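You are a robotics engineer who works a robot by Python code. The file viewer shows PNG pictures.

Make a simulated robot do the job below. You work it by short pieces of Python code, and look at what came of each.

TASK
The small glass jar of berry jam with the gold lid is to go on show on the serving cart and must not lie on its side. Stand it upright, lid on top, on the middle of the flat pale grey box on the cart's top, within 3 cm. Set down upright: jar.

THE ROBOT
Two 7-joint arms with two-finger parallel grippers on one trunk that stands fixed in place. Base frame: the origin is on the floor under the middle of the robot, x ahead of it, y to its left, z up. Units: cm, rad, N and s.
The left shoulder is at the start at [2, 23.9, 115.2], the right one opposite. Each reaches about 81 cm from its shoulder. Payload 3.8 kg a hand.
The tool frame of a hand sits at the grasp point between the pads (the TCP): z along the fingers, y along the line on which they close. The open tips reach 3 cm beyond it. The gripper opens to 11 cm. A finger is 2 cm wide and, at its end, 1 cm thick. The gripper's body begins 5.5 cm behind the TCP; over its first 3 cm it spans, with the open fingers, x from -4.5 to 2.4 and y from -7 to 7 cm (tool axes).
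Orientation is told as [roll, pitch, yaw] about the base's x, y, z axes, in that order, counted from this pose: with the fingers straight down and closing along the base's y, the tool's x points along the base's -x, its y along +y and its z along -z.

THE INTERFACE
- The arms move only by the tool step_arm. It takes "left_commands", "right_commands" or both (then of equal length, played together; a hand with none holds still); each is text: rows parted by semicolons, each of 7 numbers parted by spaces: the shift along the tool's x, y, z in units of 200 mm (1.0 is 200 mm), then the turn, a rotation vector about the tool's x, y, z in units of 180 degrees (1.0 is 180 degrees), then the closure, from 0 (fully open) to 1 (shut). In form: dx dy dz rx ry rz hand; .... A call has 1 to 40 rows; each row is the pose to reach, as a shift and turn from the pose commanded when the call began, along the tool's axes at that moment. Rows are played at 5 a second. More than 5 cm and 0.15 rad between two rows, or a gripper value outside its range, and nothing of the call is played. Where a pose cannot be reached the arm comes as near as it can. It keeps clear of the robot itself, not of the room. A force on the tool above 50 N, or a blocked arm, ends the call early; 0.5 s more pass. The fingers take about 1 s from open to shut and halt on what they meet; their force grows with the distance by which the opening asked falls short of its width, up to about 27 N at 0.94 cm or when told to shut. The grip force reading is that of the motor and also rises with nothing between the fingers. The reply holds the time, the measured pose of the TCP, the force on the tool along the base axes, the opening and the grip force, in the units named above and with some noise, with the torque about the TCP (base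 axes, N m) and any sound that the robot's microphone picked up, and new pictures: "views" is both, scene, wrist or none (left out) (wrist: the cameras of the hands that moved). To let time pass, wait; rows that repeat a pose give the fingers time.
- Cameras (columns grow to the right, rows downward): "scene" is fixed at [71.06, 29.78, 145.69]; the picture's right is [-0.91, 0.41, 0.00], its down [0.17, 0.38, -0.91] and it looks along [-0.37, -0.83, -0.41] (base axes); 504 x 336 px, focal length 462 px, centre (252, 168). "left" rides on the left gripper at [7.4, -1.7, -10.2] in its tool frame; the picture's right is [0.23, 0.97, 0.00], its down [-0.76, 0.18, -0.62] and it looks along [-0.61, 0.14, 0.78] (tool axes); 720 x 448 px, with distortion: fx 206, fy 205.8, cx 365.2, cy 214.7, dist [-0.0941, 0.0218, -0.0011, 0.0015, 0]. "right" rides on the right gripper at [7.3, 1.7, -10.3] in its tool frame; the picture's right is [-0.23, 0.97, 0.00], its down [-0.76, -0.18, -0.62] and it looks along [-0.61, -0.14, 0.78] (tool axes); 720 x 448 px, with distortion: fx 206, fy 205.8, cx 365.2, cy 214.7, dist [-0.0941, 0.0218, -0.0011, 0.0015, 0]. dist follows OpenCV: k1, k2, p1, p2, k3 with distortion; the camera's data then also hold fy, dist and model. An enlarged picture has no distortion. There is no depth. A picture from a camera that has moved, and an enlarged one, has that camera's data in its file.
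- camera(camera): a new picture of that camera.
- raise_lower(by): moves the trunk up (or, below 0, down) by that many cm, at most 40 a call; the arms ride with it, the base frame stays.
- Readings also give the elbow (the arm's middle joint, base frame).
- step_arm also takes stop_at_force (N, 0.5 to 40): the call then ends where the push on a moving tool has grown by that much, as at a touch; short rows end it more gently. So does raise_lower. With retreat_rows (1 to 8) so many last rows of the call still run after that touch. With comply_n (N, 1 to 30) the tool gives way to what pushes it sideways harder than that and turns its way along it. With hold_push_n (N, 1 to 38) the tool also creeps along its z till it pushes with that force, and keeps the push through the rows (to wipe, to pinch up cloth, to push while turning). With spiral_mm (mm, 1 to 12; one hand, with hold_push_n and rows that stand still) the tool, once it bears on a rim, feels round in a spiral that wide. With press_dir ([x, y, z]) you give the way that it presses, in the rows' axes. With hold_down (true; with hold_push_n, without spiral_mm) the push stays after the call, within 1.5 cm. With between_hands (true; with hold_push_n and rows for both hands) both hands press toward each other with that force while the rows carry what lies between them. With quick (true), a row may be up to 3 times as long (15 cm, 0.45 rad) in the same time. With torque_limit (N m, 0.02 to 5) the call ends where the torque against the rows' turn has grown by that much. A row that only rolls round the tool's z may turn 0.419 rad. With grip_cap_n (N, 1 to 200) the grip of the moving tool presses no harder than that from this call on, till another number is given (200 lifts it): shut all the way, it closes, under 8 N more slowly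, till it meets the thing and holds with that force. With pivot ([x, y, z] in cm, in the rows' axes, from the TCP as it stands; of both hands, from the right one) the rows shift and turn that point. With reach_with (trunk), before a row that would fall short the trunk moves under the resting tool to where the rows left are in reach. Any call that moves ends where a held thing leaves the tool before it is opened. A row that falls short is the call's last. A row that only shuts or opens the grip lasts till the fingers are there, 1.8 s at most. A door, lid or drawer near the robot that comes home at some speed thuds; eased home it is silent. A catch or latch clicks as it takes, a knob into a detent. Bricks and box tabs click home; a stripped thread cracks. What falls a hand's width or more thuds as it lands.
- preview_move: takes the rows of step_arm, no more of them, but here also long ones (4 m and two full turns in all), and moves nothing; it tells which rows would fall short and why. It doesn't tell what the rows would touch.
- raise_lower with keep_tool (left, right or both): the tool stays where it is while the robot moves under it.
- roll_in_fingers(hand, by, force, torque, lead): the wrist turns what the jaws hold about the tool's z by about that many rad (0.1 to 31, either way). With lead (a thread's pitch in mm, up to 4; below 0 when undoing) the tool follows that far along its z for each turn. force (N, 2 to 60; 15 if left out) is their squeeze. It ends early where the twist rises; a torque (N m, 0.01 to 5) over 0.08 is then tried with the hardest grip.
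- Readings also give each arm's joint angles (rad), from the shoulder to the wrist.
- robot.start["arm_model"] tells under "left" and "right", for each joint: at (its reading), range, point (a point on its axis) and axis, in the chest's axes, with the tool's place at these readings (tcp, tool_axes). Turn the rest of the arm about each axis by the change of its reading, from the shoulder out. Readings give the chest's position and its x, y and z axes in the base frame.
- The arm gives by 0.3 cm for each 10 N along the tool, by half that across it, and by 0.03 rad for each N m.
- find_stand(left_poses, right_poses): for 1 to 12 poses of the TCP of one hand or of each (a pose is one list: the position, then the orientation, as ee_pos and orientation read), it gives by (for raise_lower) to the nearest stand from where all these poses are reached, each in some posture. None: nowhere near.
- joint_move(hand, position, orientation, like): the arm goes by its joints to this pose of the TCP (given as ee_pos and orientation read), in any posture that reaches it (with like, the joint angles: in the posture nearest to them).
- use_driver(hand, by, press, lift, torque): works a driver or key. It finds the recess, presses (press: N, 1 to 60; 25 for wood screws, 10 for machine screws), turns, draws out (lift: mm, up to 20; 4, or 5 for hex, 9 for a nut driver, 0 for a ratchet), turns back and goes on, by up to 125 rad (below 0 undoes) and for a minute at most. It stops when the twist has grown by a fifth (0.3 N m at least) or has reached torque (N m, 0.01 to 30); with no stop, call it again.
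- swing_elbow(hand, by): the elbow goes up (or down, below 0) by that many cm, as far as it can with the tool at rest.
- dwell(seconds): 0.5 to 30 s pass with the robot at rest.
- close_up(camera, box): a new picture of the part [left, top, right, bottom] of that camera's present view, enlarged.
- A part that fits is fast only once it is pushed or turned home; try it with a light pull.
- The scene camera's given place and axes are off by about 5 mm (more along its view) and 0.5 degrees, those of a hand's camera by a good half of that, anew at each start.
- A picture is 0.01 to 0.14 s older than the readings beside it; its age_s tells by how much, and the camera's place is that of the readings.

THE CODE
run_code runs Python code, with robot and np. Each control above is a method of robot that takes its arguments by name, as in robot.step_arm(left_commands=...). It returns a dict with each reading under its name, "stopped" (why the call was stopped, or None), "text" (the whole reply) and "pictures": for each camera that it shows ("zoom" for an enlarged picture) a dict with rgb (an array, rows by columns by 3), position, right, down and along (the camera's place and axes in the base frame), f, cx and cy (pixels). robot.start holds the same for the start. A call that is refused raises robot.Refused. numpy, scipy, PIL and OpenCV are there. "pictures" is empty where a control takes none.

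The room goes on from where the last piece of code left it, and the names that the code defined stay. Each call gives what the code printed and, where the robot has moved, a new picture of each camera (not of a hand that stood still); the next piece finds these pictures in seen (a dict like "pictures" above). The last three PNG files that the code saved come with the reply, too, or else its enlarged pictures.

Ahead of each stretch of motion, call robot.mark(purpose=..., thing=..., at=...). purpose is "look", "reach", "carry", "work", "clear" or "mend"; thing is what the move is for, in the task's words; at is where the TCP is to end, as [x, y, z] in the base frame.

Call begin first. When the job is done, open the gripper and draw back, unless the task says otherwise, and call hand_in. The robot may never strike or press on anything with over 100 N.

Request:
begin()

```text
The code runs in /workdir/runs/start0.
clock: 0.0
left_ee_pos: [47.26, -0.46, 116.48]
left_orientation: [0.0, 0.0, 0.002]
left_ft_force: [0.2, -0.4, 0.0]
left_wrist_torque: [0.02, -0.03, 0.02]
left_finger_gap: 11.01
left_gripper_force: 0.1
left_joint angles: [1.77, 0.052, -1.187, 1.154, 1.6, -2.011, 1.148]
left_elbow: [33.52, 22.95, 122.84]
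right_ee_pos: [30.25, -38.05, 120.29]
right_orientation: [0.001, 0.0, 0.001]
right_ft_force: [0.0, 0.2, -0.3]
right_wrist_torque: [-0.01, -0.01, 0.0]
right_finger_gap: 10.99
right_gripper_force: 0.1
right_joint angles: [0.065, 2.142, 0.351, 1.951, 2.258, -1.695, 0.51]
right_elbow: [3.51, -50.38, 133.4]
trunk travel left (down, up): [-24.9, 32.1]
chest position: [0.01, -0.0, 115.14]
chest axes: [[1.0, 0.0, 0.0], [0.0, 1.0, 0.0], [0.0, 0.0, 1.0]]
at 0 s; pictures: scene, right, left
```

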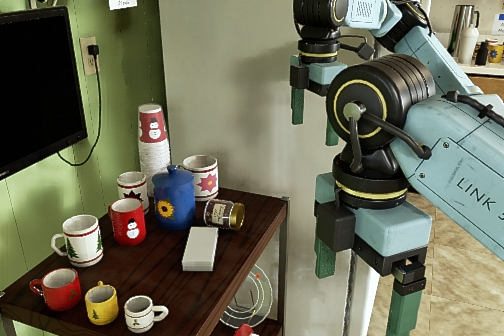

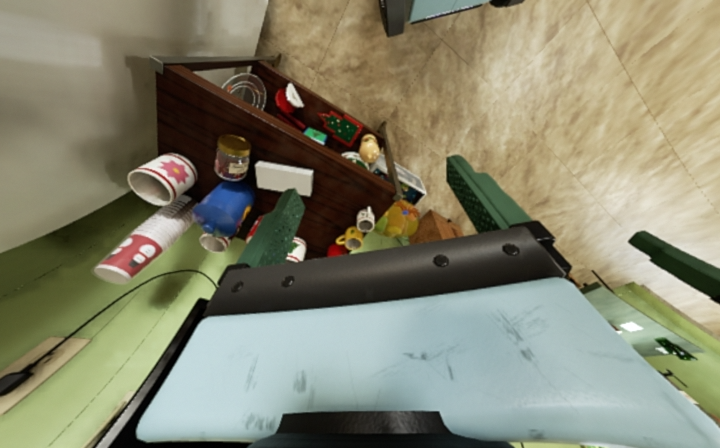

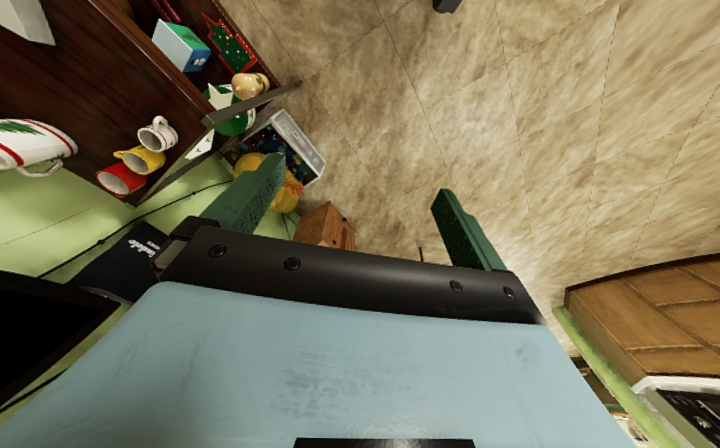

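```python
from PIL import Image
import json
S=robot.start
print(S.keys())
for k,v in S['pictures'].items():
    print(k,{a:(b if a!='rgb' else b.shape) for a,b in v.items()})
print(S['arm_model'])
z1=robot.close_up(camera='scene',box=[170,180,275,280])
z2=robot.close_up(camera='right',box=[200,115,330,215])
z3=robot.close_up(camera='scene',box=[0,90,320,336])
for z in (z1,z2,z3):
    print({a:(b if a!='rgb' else b.shape) for a,b in z['pictures']['zoom'].items()})
```

```text
dict_keys(['stopped', 'text', 'clock', 'left_ee_pos', 'left_orientation', 'left_ft_force', 'left_wrist_torque', 'left_finger_gap', 'left_gripper_force', 'left_joint angles', 'left_elbow', 'right_ee_pos', 'right_orientation', 'right_ft_force', 'right_wrist_torque', 'right_finger_gap', 'right_gripper_force', 'right_joint angles', 'right_elbow', 'trunk travel left (down, up)', 'chest position', 'chest axes', 'pictures', 'arm_model'])
scene {'position': array([ 71.06,  29.78, 145.69]), 'right': array([-0.9143,  0.405 ,  0.    ]), 'down': array([ 0.1674,  0.3781, -0.9105]), 'along': array([-0.3687, -0.8325, -0.4135]), 'f': 461.6, 'cx': 252.0, 'cy': 168.0, 'age_s': 0.051, 'rgb': (336, 504, 3)}
right {'position': array([ 22.9 , -36.48, 130.45]), 'right': array([2.254e-01, 9.743e-01, 7.000e-04]), 'down': array([ 0.7605, -0.1763,  0.625 ]), 'along': array([ 0.609 , -0.1404, -0.7807]), 'f': 206.0, 'cx': 365.2, 'cy': 214.7, 'fy': 205.8, 'dist': array([-0.0941,  0.0218, -0.0011,  0.0015,  0.    ]), 'model': 'radial', 'age_s': 0.039, 'rgb': (448, 720, 3)}
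left {'position': array([ 39.87,  -2.01, 126.74]), 'right': array([-2.296e-01,  9.733e-01,  3.000e-04]), 'down': array([0.7613, 0.1794, 0.6231]), 'along': array([ 0.6064,  0.1433, -0.7822]), 'f': 206.0, 'cx': 365.2, 'cy': 214.7, 'fy': 205.8, 'dist': array([-0.0941,  0.0218, -0.0011,  0.0015,  0.    ]), 'model': 'radial', 'age_s': 0.026, 'rgb': (448, 720, 3)}
{'left': {'at': [1.76941, 0.05271, -1.18595, 1.15366, 1.60082, -2.0101, 1.14773], 'range': [[-1.15192, 2.96706], [-0.40143, 2.56563], [-2.56563, 2.56563], [0.03491, 2.51327], [-2.86234, 2.86234], [-2.00713, 2.00713], [-3.00197, 3.00197]], 'point': [[2.0, 16.98, 0.0], [2.0, 23.88, 0.0], [11.47, 24.39, 1.91], [33.48, 22.84, 7.47], [39.71, 16.24, 11.6], [47.25, -0.45, 20.2], [47.25, -0.45, 14.7]], 'axis': [[0.0, -1.0, 0.0], [-0.1973, 0.0, 0.9803], [-0.979, -0.0527, -0.197], [0.2023, -0.3749, -0.9047], [-0.3727, 0.8249, -0.4251], [-0.9113, -0.4117, 0.0], [0.0001, -0.0002, 1.0]], 'slides': [False, False, False, False, False, False, False], 'tcp': [47.25, -0.45, 1.2], 'tool_axes': [[-1.0, -0.0012, 0.0001], [-0.0012, 1.0, 0.0002], [-0.0001, 0.0002, -1.0]]}, 'right': {'at': [0.06528, 2.14187, 0.35168, 1.9518, 2.25881, -1.69524, 0.51033], 'range': [[-1.15192, 2.96706], [-0.40143, 2.56563], [-2.56563, 2.56563], [0.03491, 2.51327], [-2.86234, 2.86234], [-2.00713, 2.00713], [-3.00197, 3.00197]], 'point': [[2.0, -16.98, 0.0], [2.0, -23.88, 0.0], [1.66, -32.02, 5.22], [3.58, -50.46, 18.43], [12.73, -47.93, 21.48], [30.24, -38.1, 24.0], [30.25, -38.11, 18.5]], 'axis': [[0.0, -1.0, 0.0], [-0.9979, 0.0, -0.0652], [-0.0352, -0.8413, 0.5394], [-0.3952, 0.5074, 0.7657], [0.8652, 0.4857, 0.1246], [0.4894, -0.872, 0.0013], [0.0011, -0.0008, -1.0]], 'slides': [False, False, False, False, False, False, False], 'tcp': [30.26, -38.12, 5.0], 'tool_axes':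 [[-1.0, -0.001, -0.0011], [-0.001, 1.0, -0.0008], [0.0011, -0.0008, -1.0]]}}
{'position': array([ 71.06,  29.78, 145.69]), 'right': array([-0.9143,  0.405 ,  0.    ]), 'down': array([ 0.1674,  0.3781, -0.9105]), 'along': array([-0.3687, -0.8325, -0.4135]), 'f': 1550.9, 'cx': 351.1, 'cy': -40.3, 'age_s': 0.051, 'rgb': (336, 504, 3)}
{'position': array([ 22.9 , -36.48, 130.45]), 'right': array([2.254e-01, 9.743e-01, 7.000e-04]), 'down': array([ 0.7605, -0.1763,  0.625 ]), 'along': array([ 0.609 , -0.1404, -0.7807]), 'f': 856.5, 'cx': 805.6, 'cy': 447.7, 'age_s': 0.039, 'rgb': (450, 720, 3)}
{'position': array([ 71.06,  29.78, 145.69]), 'right': array([-0.9143,  0.405 ,  0.    ]), 'down': array([ 0.1674,  0.3781, -0.9105]), 'along': array([-0.3687, -0.8325, -0.4135]), 'f': 630.4, 'cx': 344.2, 'cy': 106.5, 'age_s': 0.051, 'rgb': (336, 504, 3)}
at 0 s; pictures: 002_zoom.png, 003_zoom.png, 004_zoom.png
```

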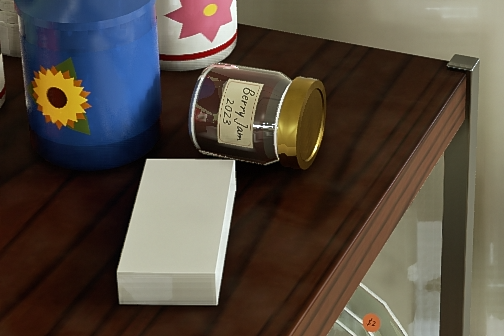

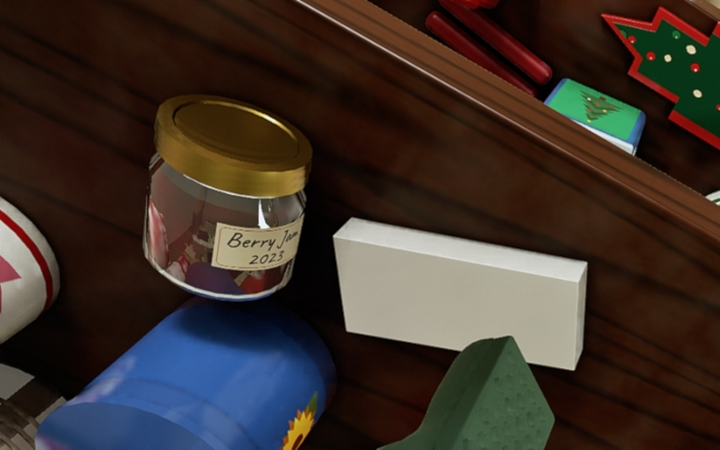

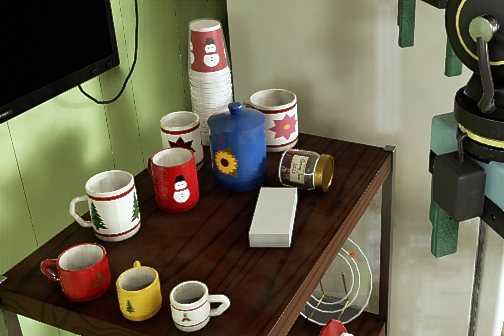

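```python
import cv2
from scipy.spatial.transform import Rotation as Rot
def ray(p,uv):
    u,v=uv
    if 'dist' in p and p.get('dist') is not None:
        K=np.array([[p['f'],0,p['cx']],[0,p['fy'],p['cy']],[0,0,1]])
        x,y=cv2.undistortPointsIter(np.array([[[u,v]]],float),K,np.array(p['dist']),None,None,(3,100,1e-9))[0,0]
    else:
        x,y=(u-p['cx'])/p['f'],(v-p['cy'])/p['f']
    d=x*p['right']+y*p['down']+p['along']
    return np.array(p['position']),d/np.linalg.norm(d)
def tri(*obs):
    A=np.zeros((3,3));b=np.zeros(3);rs=[ray(*o) for o in obs]
    for o,d in rs:
        M=np.eye(3)-np.outer(d,d);A+=M;b+=M@o
    X=np.linalg.solve(A,b)
    return X,[round(float(np.linalg.norm(np.cross(X-o,d))),2) for o,d in rs]
def atz(p,uv,z):
    o,d=ray(p,uv);return o+d*(z-o[2])/d[2]
def proj(p,X):
    X=np.atleast_2d(X)-p['position']
    c=np.stack([X@p['right'],X@p['down'],X@p['along']],1)
    if 'dist' in p:
        K=np.array([[p['f'],0,p['cx']],[0,p['fy'],p['cy']],[0,0,1]])
        return cv2.projectPoints(c,np.zeros(3),np.zeros(3),K,np.array(p['dist']))[0][:,0]
    return np.stack([c[:,0]/c[:,2]*p['f']+p['cx'],c[:,1]/c[:,2]*p['f']+p['cy']],1)
np.set_printoptions(precision=2,suppress=True)
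A=z1['pictures']['zoom'];B=z2['pictures']['zoom'];C=z3['pictures']['zoom'];R0=S['pictures']['right'];L0=S['pictures']['left'];S0=S['pictures']['scene']
for n,a,b in [('fr',(235,160),(333,237)),('nr',(217,274),(580,282)),('nl',(117,272),(574,369)),('fl',(147,159),(346,331)),('nr bottom',(218,305),(587,262)),('lid centre',(312,126),(235,133))]:
    print(n,tri((A,a),(B,b)))
print('post',tri((A,(463,61)),(R0,(157,60))))
Image.fromarray(A['rgb']).resize((1512,1008),Image.LANCZOS).save('a.png')
z4=robot.close_up(camera='right',box=[80,40,420,290])
z5=robot.close_up(camera='left',box=[0,0,260,220])
Image.fromarray(z4['pictures']['zoom']['rgb']).resize((1440,900),Image.LANCZOS).save('b.png')
Image.fromarray(z5['pictures']['zoom']['rgb']).save('c.png')
```

```text
fr (array([ 37.83, -68.75,  82.01]), [0.64, 0.64])
nr (array([ 44.03, -55.51,  81.84]), [0.67, 0.67])
nl (array([ 50.17, -58.53,  81.77]), [0.55, 0.55])
fl (array([ 43.95, -71.68,  81.96]), [0.57, 0.57])
nr bottom (array([ 44.01, -55.62,  79.11]), [0.65, 0.65])
lid centre (array([ 30.88, -70.02,  82.72]), [0.7, 0.7])
post (array([ 11.92, -79.04,  79.64]), [0.07, 0.07])
at 0 s; pictures: a.png, b.png, c.png
```

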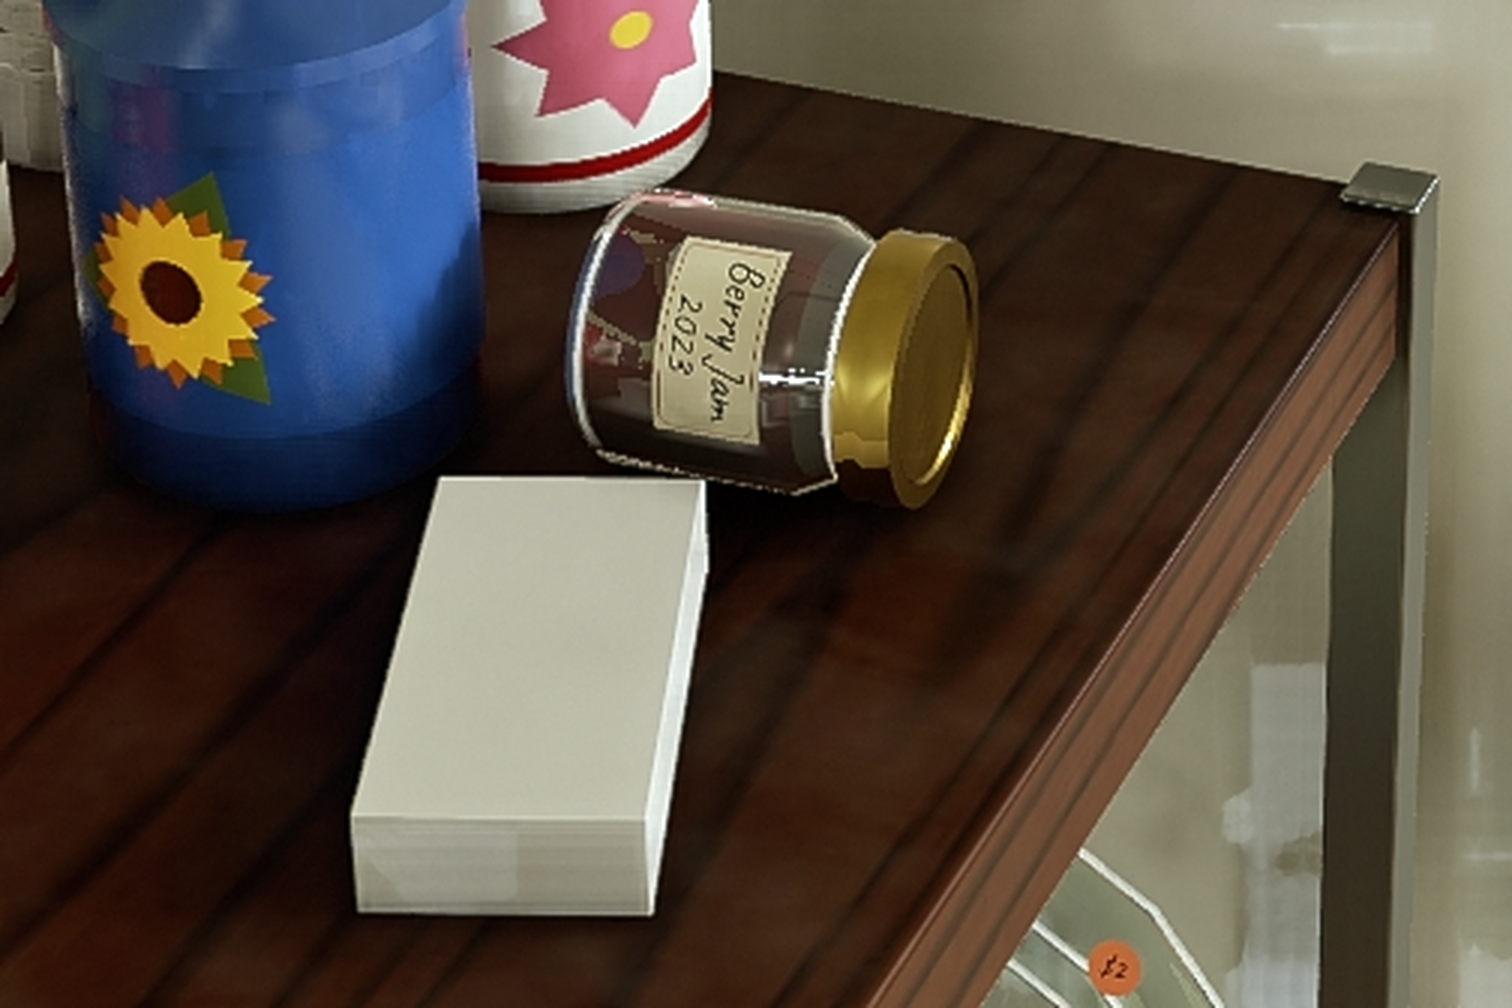

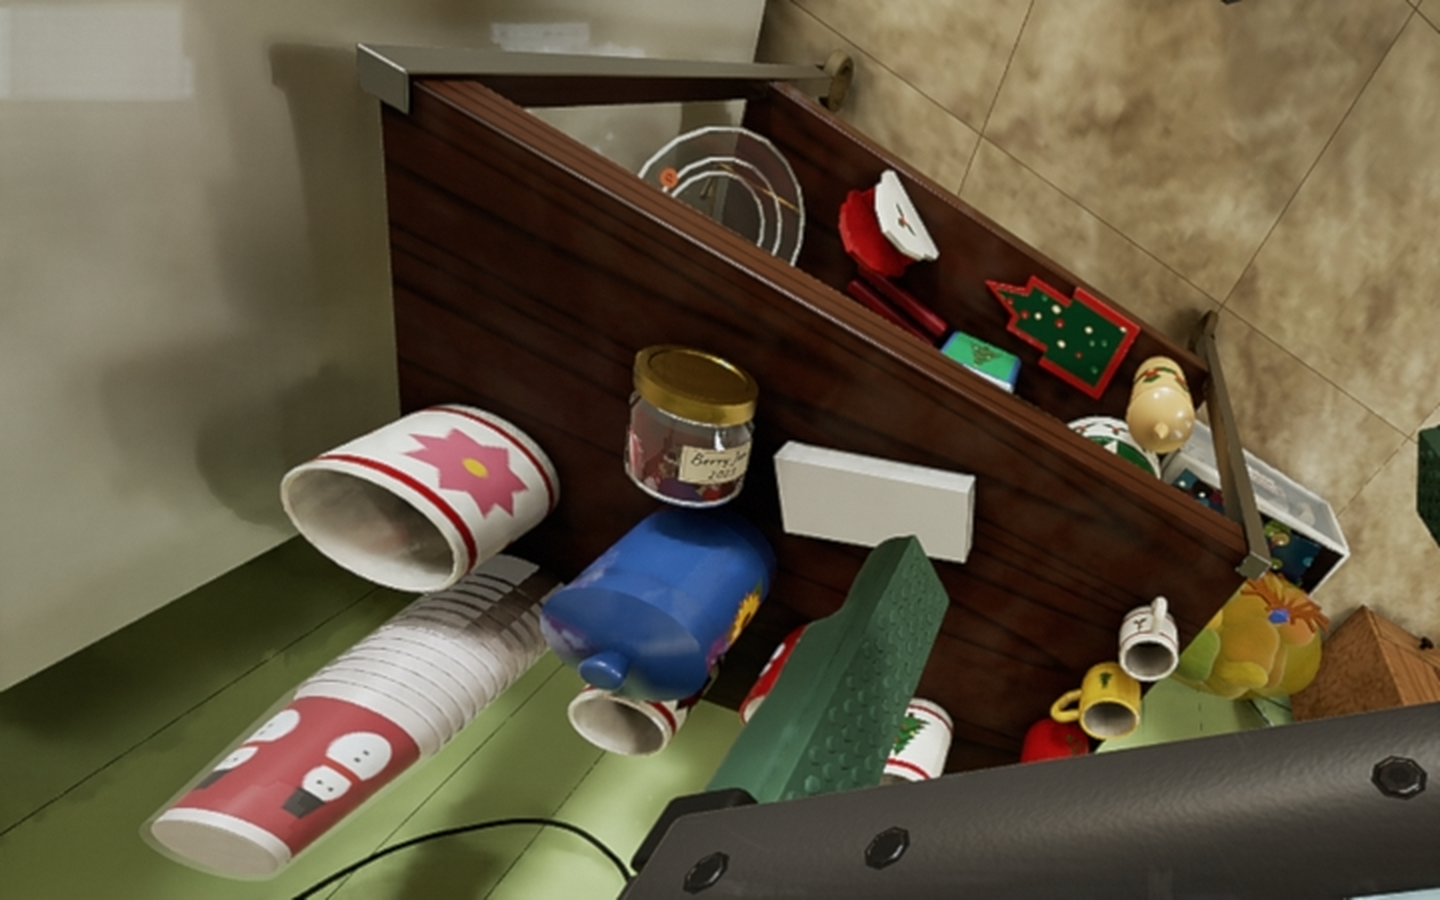

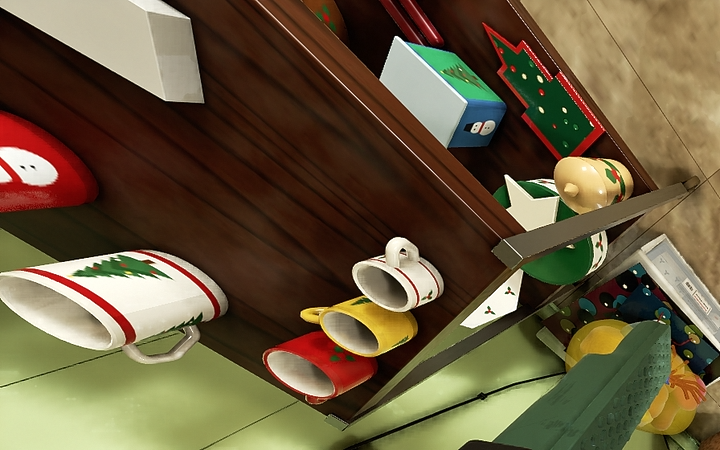

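```python
D=z4['pictures']['zoom'];E=z5['pictures']['zoom']
print('nr',tri((A,(215,273)),(B,(580,282)),(E,(147,11))))
print('nl',tri((A,(117,272)),(B,(574,369)),(E,(165,101))))
print('nlb',tri((A,(119,304)),(E,(204,103))))
print('nrb',tri((A,(218,305)),(B,(587,262)),(E,(190,18))))
print('nr LR',tri((B,(580,282)),(E,(147,11))))
print('nl LR',tri((B,(574,369)),(E,(165,101))))
print('knob',tri((C,(236,104)),(D,(299,336))))
print('poins rim',tri((C,(273,99)),(D,(186,262))))
print('cups top',tri((C,(205,23)),(D,(108,422))))
print('mug2 rim',tri((C,(180,121)),(D,(310,359))))
print('tree mug rim',tri((C,(110,184)),(E,(58,310))))
print('white small rim',tri((C,(189,293)),(E,(381,285)),(D,(574,330))))
print('yellow rim',tri((C,(138,279)),(E,(349,333)),(D,(554,360))))
print('red mug base front',atz(C,(179,213),79.1),'rim',atz(C,(174,158),89))
z6=robot.close_up(camera='scene',box=[182,186,266,242])
z7=robot.close_up(camera='right',box=[205,128,275,188])
F=z6['pictures']['zoom'];G=z7['pictures']['zoom']
Image.fromarray(F['rgb']).resize((1512,1008),Image.LANCZOS).save('a.png')
Image.fromarray(G['rgb']).resize((1440,900),Image.LANCZOS).save('b.png')
Image.fromarray(S0['rgb']).resize((1512,1008),Image.LANCZOS).save('c.png')
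```

```text
nr (array([ 44.28, -55.55,  81.98]), [0.77, 0.44, 0.41])
nl (array([ 50.4 , -58.49,  81.94]), [0.76, 0.39, 0.49])
nlb (array([ 50.43, -56.48,  80.61]), [0.44, 0.44])
nrb (array([ 44.21, -55.61,  79.25]), [0.84, 0.49, 0.43])
nr LR (array([ 44.68, -56.11,  81.7 ]), [0.03, 0.03])
nl LR (array([ 50.87, -59.12,  81.62]), [0.11, 0.11])
knob (array([ 45.25, -80.47,  95.93]), [0.25, 0.25])
poins rim (array([ 33.86, -93.54,  89.73]), [0.29, 0.29])
cups top (array([  45.7, -100.7,  106.4]), [0.03, 0.03])
mug2 rim (array([ 54.68, -90.94,  89.46]), [0.19, 0.19])
tree mug rim (array([ 70.12, -71.42,  89.39]), [0.42, 0.42])
white small rim (array([ 62.94, -45.26,  84.05]), [0.77, 0.3, 0.5])
yellow rim (array([ 69.33, -50.67,  84.67]), [0.84, 0.47, 0.48])
red mug base front [ 59.23 -72.9   79.1 ] rim [ 58.49 -76.07  89.  ]
at 0 s; pictures: a.png, b.png, c.png
```

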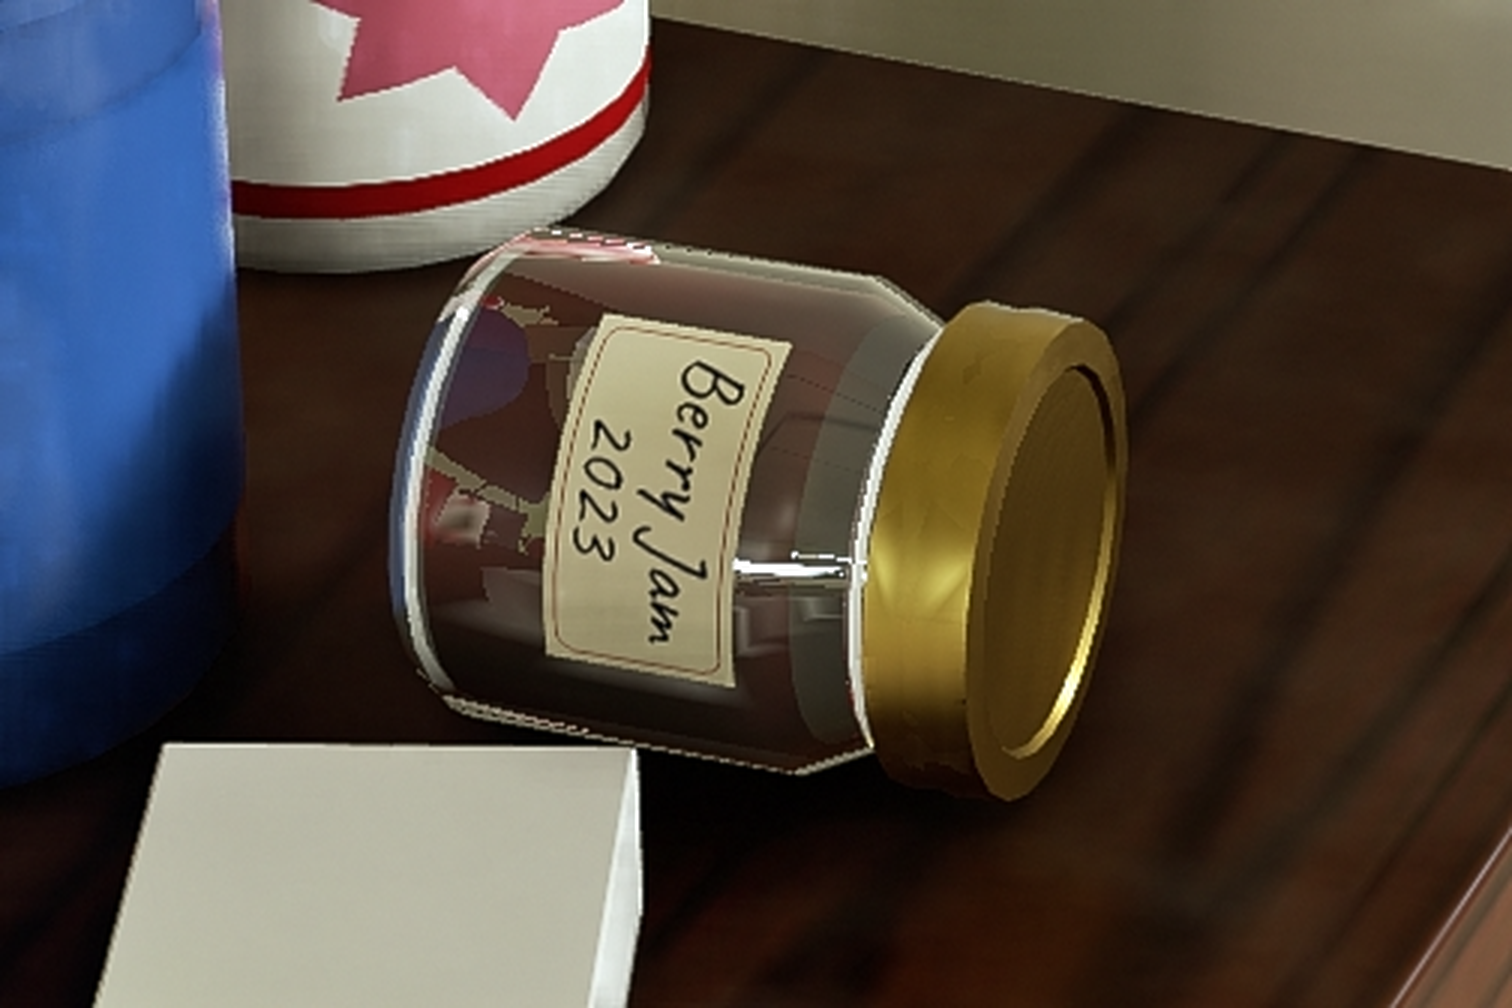

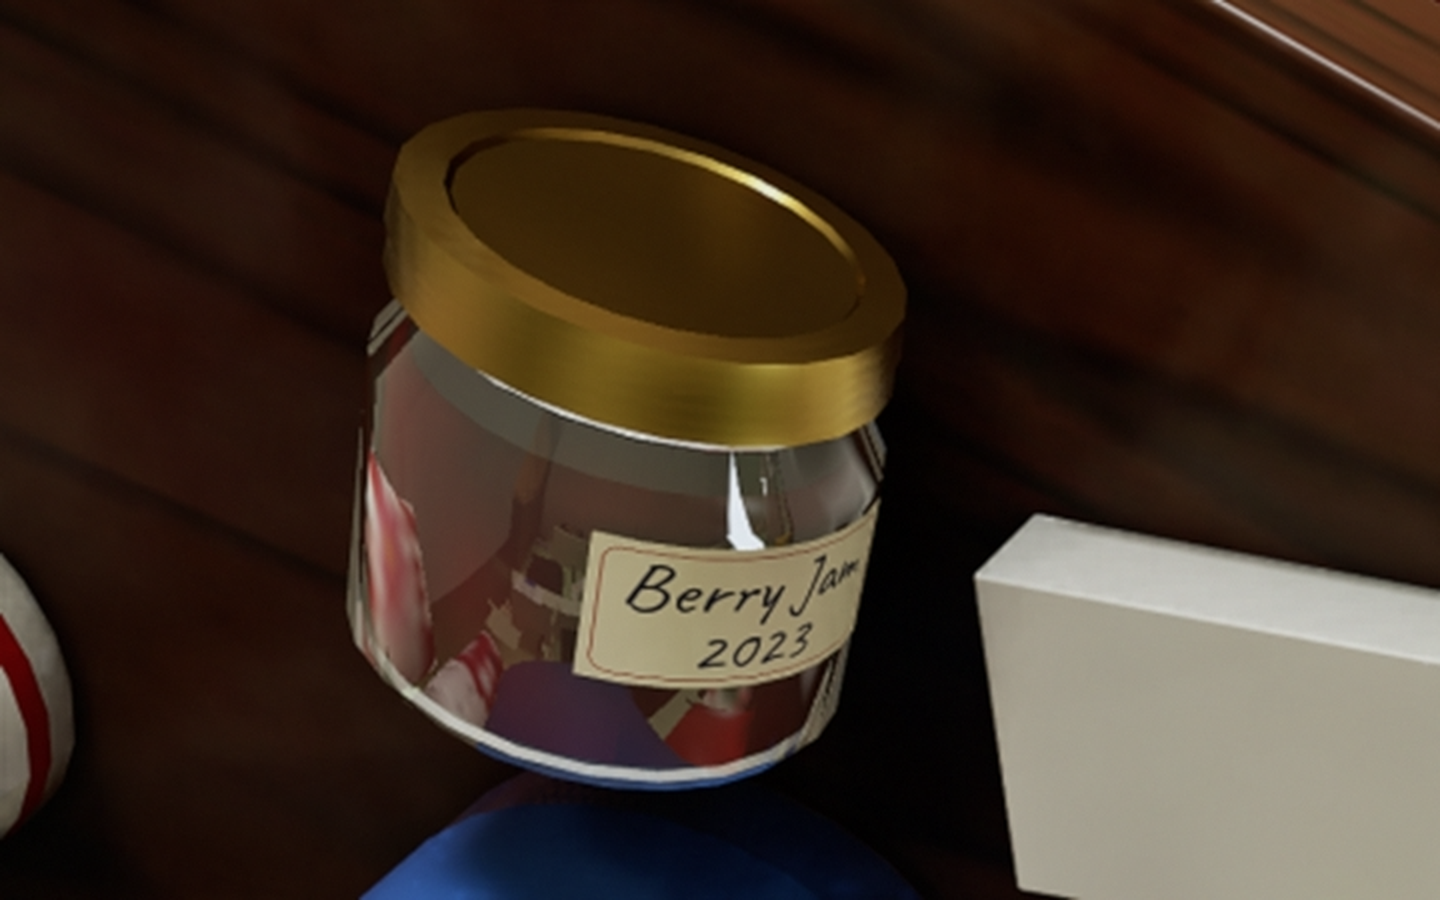

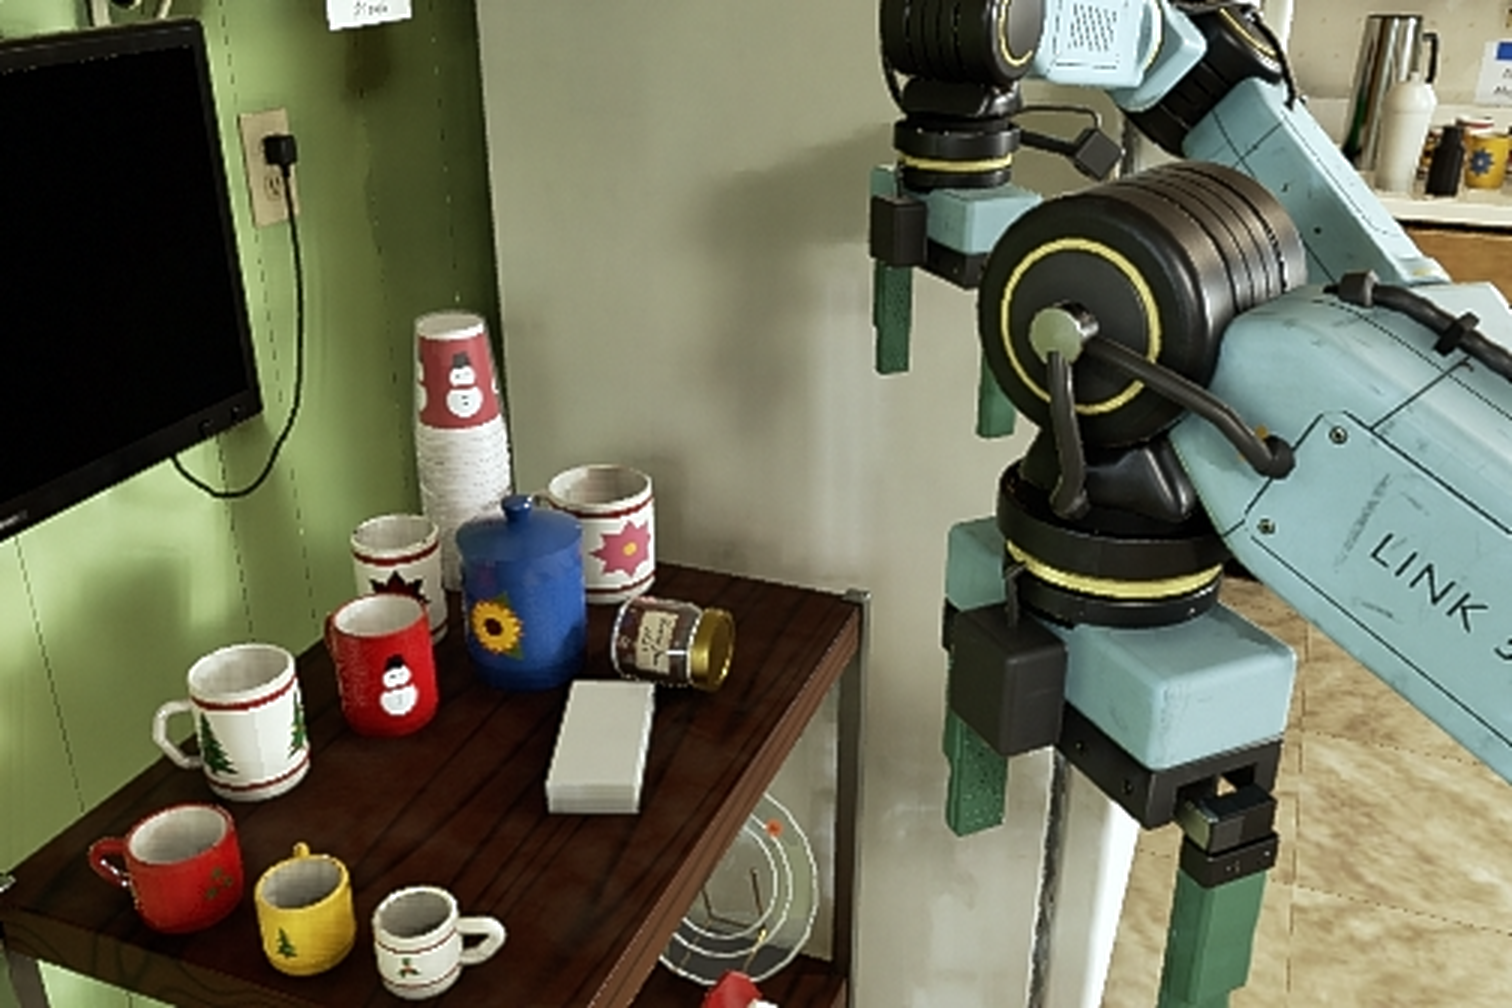

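```python
from scipy.optimize import least_squares
def f3(u,v):return ((u+.5)/3-.5,(v+.5)/3-.5)
def f2(u,v):return ((u+.5)/2-.5,(v+.5)/2-.5)
def corr(p,e):
    q=dict(p);M=np.stack([p['right'],p['down'],p['along']],1)
    M2=M@Rot.from_rotvec(e[3:]).as_matrix()
    q['position']=p['position']+M@e[:3];q['right'],q['down'],q['along']=M2.T
    return q
pts={'fr':[(0,F,f3(634,749)),(1,G,f2(975,574))],
'fl':[(0,F,f3(163,744)),(1,G,f2(1019,888))],
'frb':[(0,F,f3(642,912)),(1,G,f2(1035,514))],
'nr':[(0,A,f3(645,820)),(1,B,(580,282)),(2,E,(147,11))],
'nl':[(0,A,f3(352,815)),(1,B,(574,369)),(2,E,(165,101))],
'nrb':[(0,A,f3(652,914)),(1,B,(587,262)),(2,E,(190,18))],
'l1':[(0,F,f3(791,343)),(1,G,f2(592,531))],
'l2':[(0,F,f3(603,314)),(1,G,f2(574,674))],
'wm':[(0,C,(189,293)),(2,E,(381,285)),(1,D,(574,330))],
'ym':[(0,C,(138,279)),(2,E,(349,333)),(1,D,(554,360))],
'cups':[(0,C,(205,23)),(1,D,(108,422))],
'tag':[(0,A,f3(1113,967)),(1,D,f2(669,178))],
'flower':[(0,A,f3(631,30)),(1,D,f2(475,468))]}
names=list(pts)
X0=np.array([tri(*[(p,uv) for c,p,uv in pts[n]])[0] for n in names])
sig=np.array([[.4,.4,.7,.006,.006,.006],[.2,.2,.3,.0035,.0035,.0035],[.2,.2,.3,.0035,.0035,.0035]])
def res(x):
    e=x[:18].reshape(3,6);X=x[18:].reshape(-1,3);r=list((e/sig).ravel())
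    for n,P in zip(names,X):
        for c,p,uv in pts[n]:
            r+=list((proj(corr(p,e[c]),P)[0]-uv)/(1.5))
    return np.array(r)
o=least_squares(res,np.r_[np.zeros(18),X0.ravel()],loss='soft_l1')
e=o.x[:18].reshape(3,6);XX=dict(zip(names,o.x[18:].reshape(-1,3)))
print(e/sig);print(np.abs(o.fun[18:]).max())
for n in names:print(n,XX[n])
Fc=corr(F,e[0]);Gc=corr(G,e[1])
def axis(az,el):return np.array([np.cos(az)*np.cos(el),np.sin(az)*np.cos(el),np.sin(el)])
def circ(c,a,r,n=360):
    u=np.cross(a,[0.01,0,1]);u/=np.linalg.norm(u);v=np.cross(a,u);t=np.linspace(0,2*np.pi,n)
    return c+r*(np.outer(np.cos(t),u)+np.outer(np.sin(t),v))
def rings(x):
    c=x[:3];a=axis(x[3],x[4]);rl,hl,rb,s1,s2=x[5:10]
    return {'top':circ(c,a,rl,1500),'lb':circ(c+a*hl,a,rl,1500),'sh':circ(c+a*s1,a,rb,1500),'bt':circ(c+a*s2,a,rb,1500)}
ob=[(Fc,'top',[f3(*q) for q in [(1080,319),(1126,420),(1110,600),(1008,800),(968,680),(985,520),(1030,375)]]),
(Fc,'lb',[f3(*q) for q in [(985,301),(905,410),(866,580),(872,740)]]),
(Fc,'sh',[f3(*q) for q in [(877,275),(800,775)]]),
(Fc,'bt',[f3(*q) for q in [(535,228),(455,712)]]),
(Gc,'top',[f2(*q) for q in [(520,109),(395,175),(480,280),(740,364),(906,295),(780,178)]]),
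(Gc,'lb',[f2(*q) for q in [(390,280),(480,370),(740,445),(880,410)]]),
(Gc,'sh',[f2(*q) for q in [(368,350),(886,465)]]),
(Gc,'bt',[f2(*q) for q in [(347,610),(835,710),(640,775)]])]
def rj(x):
    R=rings(x);r=[]
    for p,k,uvs in ob:
        P=proj(p,R[k])
        for uv in uvs:r.append(np.linalg.norm(P-uv,axis=1).min())
    return r
oj=least_squares(rj,[31,-70.5,82.5,-.6,0,3.3,1.5,3.6,3,8],diff_step=1e-3,x_scale=[1,1,1,.1,.1,1,1,1,1,1])
print(oj.x,np.degrees(oj.x[3:5]),np.round(oj.fun,1))
def draw(p,curves,name,s=2):
    im=cv2.resize(np.ascontiguousarray(p['rgb']),None,fx=s,fy=s,interpolation=cv2.INTER_CUBIC)
    for c in curves:
        cv2.polylines(im,[np.round((proj(p,c)+.5)*s-.5).astype(np.int32)],False,(0,255,0),1)
    Image.fromarray(im).save(name)
draw(Fc,rings(oj.x).values(),'a.png');draw(Gc,rings(oj.x).values(),'b.png')
```

```text
[[-1.49 -0.55  0.4  -0.09 -0.99  0.39]
 [ 0.12 -0.21 -0.3   0.04 -0.11 -0.5 ]
 [ 0.18 -0.14  0.23  0.17  0.24  0.2 ]]
0.8804974587773226
fr [ 38.42 -69.84  81.31]
fl [ 44.68 -72.76  81.32]
frb [ 38.42 -69.87  78.52]
nr [ 44.71 -56.22  81.46]
nl [ 50.88 -59.19  81.42]
nrb [ 44.66 -56.29  78.71]
l1 [ 34.83 -72.52  85.91]
l2 [ 37.07 -74.52  85.89]
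wm [ 63.45 -45.74  83.65]
ym [ 69.94 -51.14  84.33]
cups [  46.52 -102.95  105.76]
tag [ 19.35 -85.95  48.38]
flower [ 33.35 -90.08  84.26]
[ 31.44 -70.92  82.25  -0.73   0.01   3.63   1.6    3.79   3.26   8.59] [-41.88   0.35] [0.3 0.1 0.2 0.2 1.1 1.2 0.3 0.8 0.2 0.1 0.1 0.5 0.2 0.1 1.3 0.5 0.5 1.3
 0.9 0.5 1.8 0.2 0.4 0.2 0.3 0.  0.1 0.3 0.9 0.5]
at 0 s; pictures: a.png, b.png
```

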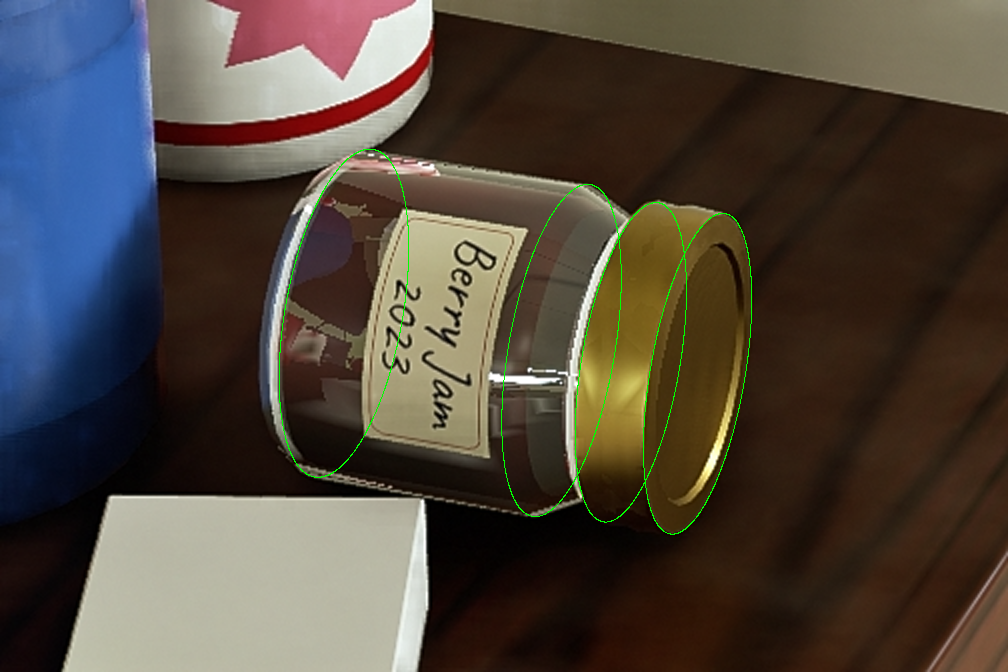

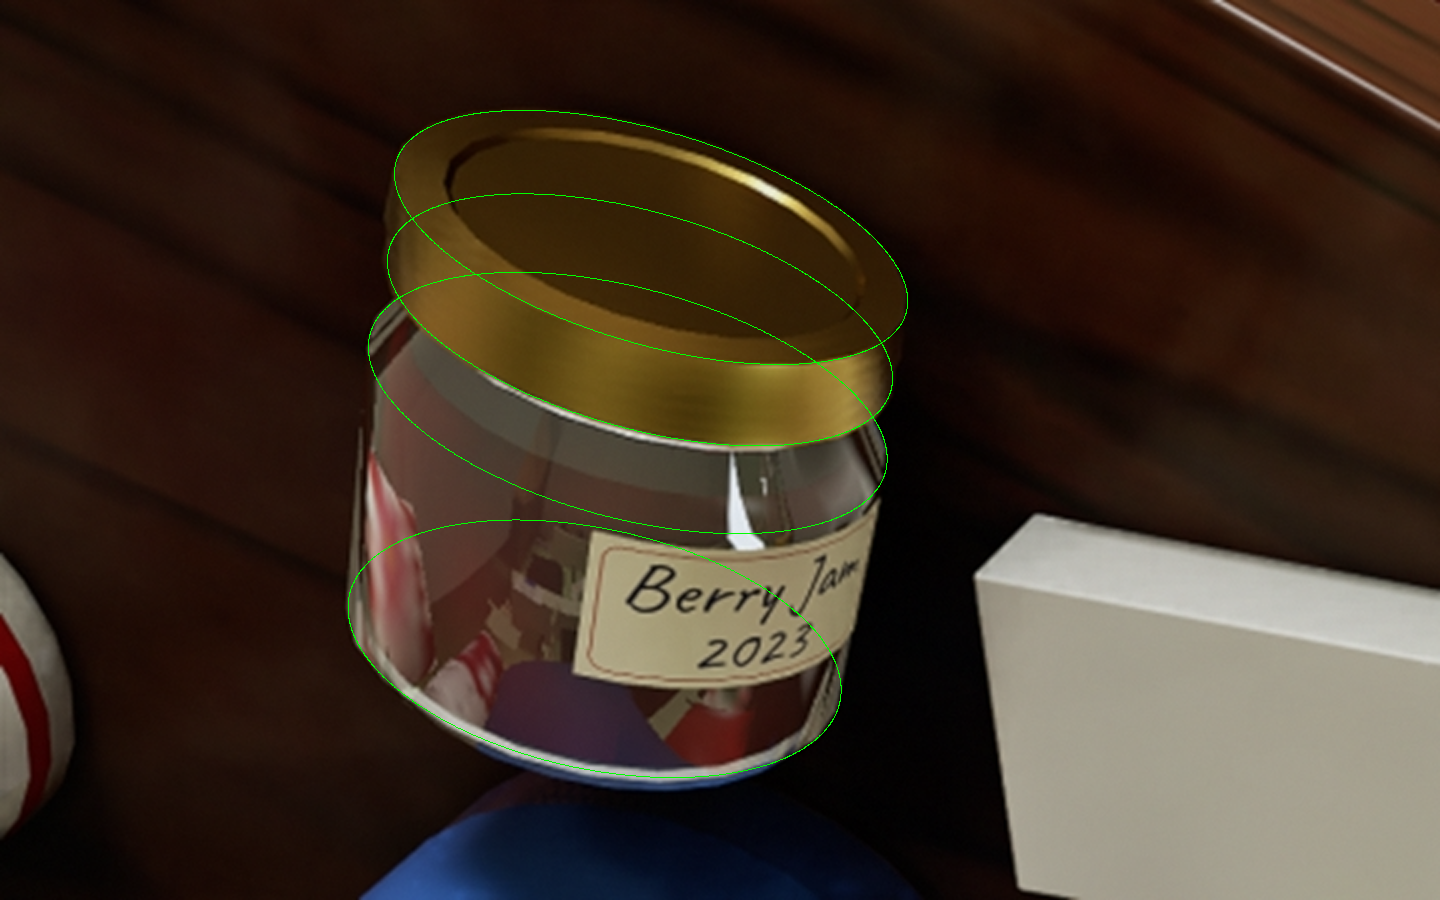

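```python
for uv in [(768,0),(755,60)]:print('fridge floor',atz(D,f2(*uv),0),atz(D,f2(*uv),5))
print(atz(R0,(268,0),0),atz(R0,(255,52),0))
for uv in [(360,45),(383,105),(400,410),(420,85),(1240,565)]:print('cart',atz(D,f2(*uv),78.6))
AM=S['arm_model']['right']
at=np.array(AM['at']);PT=np.array(AM['point']);AX=np.array(AM['axis']);RG=np.array(AM['range'])
def fk(q,chest=np.array([0,0,115.2])):
    R=np.eye(3);t=np.zeros(3);P=[]
    for i in range(7):
        P.append(R@PT[i]+t+chest)
        Ri=Rot.from_rotvec(AX[i]/np.linalg.norm(AX[i])*(q[i]-at[i])).as_matrix()
        t=R@(PT[i]-Ri@PT[i])+t;R=R@Ri
    return R@np.array(AM['tcp'])+t+chest,R@np.array(AM['tool_axes']).T,np.array(P)
RD=np.diag([-1.,1,-1])
def o2R(o):return Rot.from_euler('xyz',o).as_matrix()@RD
def R2o(R):return Rot.from_matrix(R@RD).as_euler('xyz')
def rows(p0,R0_,poses):
    out=[]
    for p,R,g in poses:
        d=R0_.T@(p-p0)/20;r=Rot.from_matrix(R0_.T@R).as_rotvec()/np.pi
        out.append(' '.join('%.5f'%v for v in [*d,*r,g]))
    return '; '.join(out)
lid=oj.x[:3].copy();az=oj.x[3];aj=axis(az,0)
al=np.radians(50)
Rg=o2R([0,-al,az]);print(Rg)
gp=lid+5.3*aj;pg=gp-1.7*Rg[:,2];ppre=pg-8*Rg[:,2]
print(gp,pg,ppre)
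p0=np.array(S['right_ee_pos']);Rs=o2R(S['right_orientation'])
r=robot.preview_move(right_commands=rows(p0,Rs,[(ppre,Rg,0.2),(pg,Rg,.2)]));print(r)
z8=robot.close_up(camera='right',box=[0,0,400,250])
z9=robot.close_up(camera='scene',box=[280,0,504,336])
```

```text
fridge floor [  1.73 -86.87   0.  ] [  2.54 -84.94   5.  ]
fridge floor [  7.16 -92.47   0.  ] [  7.77 -90.32   5.  ]
[-10.41 -75.43   0.  ] [  5.92 -91.58   0.  ]
cart [ 10.85 -80.8   78.6 ]
cart [ 13.42 -82.03  78.6 ]
cart [ 29.19 -98.1   78.6 ]
cart [ 13.14 -79.    78.6 ]
cart [ 58.58 -35.9   78.6 ]
[[-0.48  0.67  0.57]
 [ 0.43  0.74 -0.51]
 [-0.77  0.   -0.64]]
[ 35.38 -74.45  82.25] [ 34.41 -73.58  83.34] [ 29.85 -69.49  88.48]
{'stopped': None, 'text': 'every row is in reach', 'every row is in reach': '', 'pictures': {}}
at 0 s; pictures: scene, 010_zoom.png, 011_zoom.png
```

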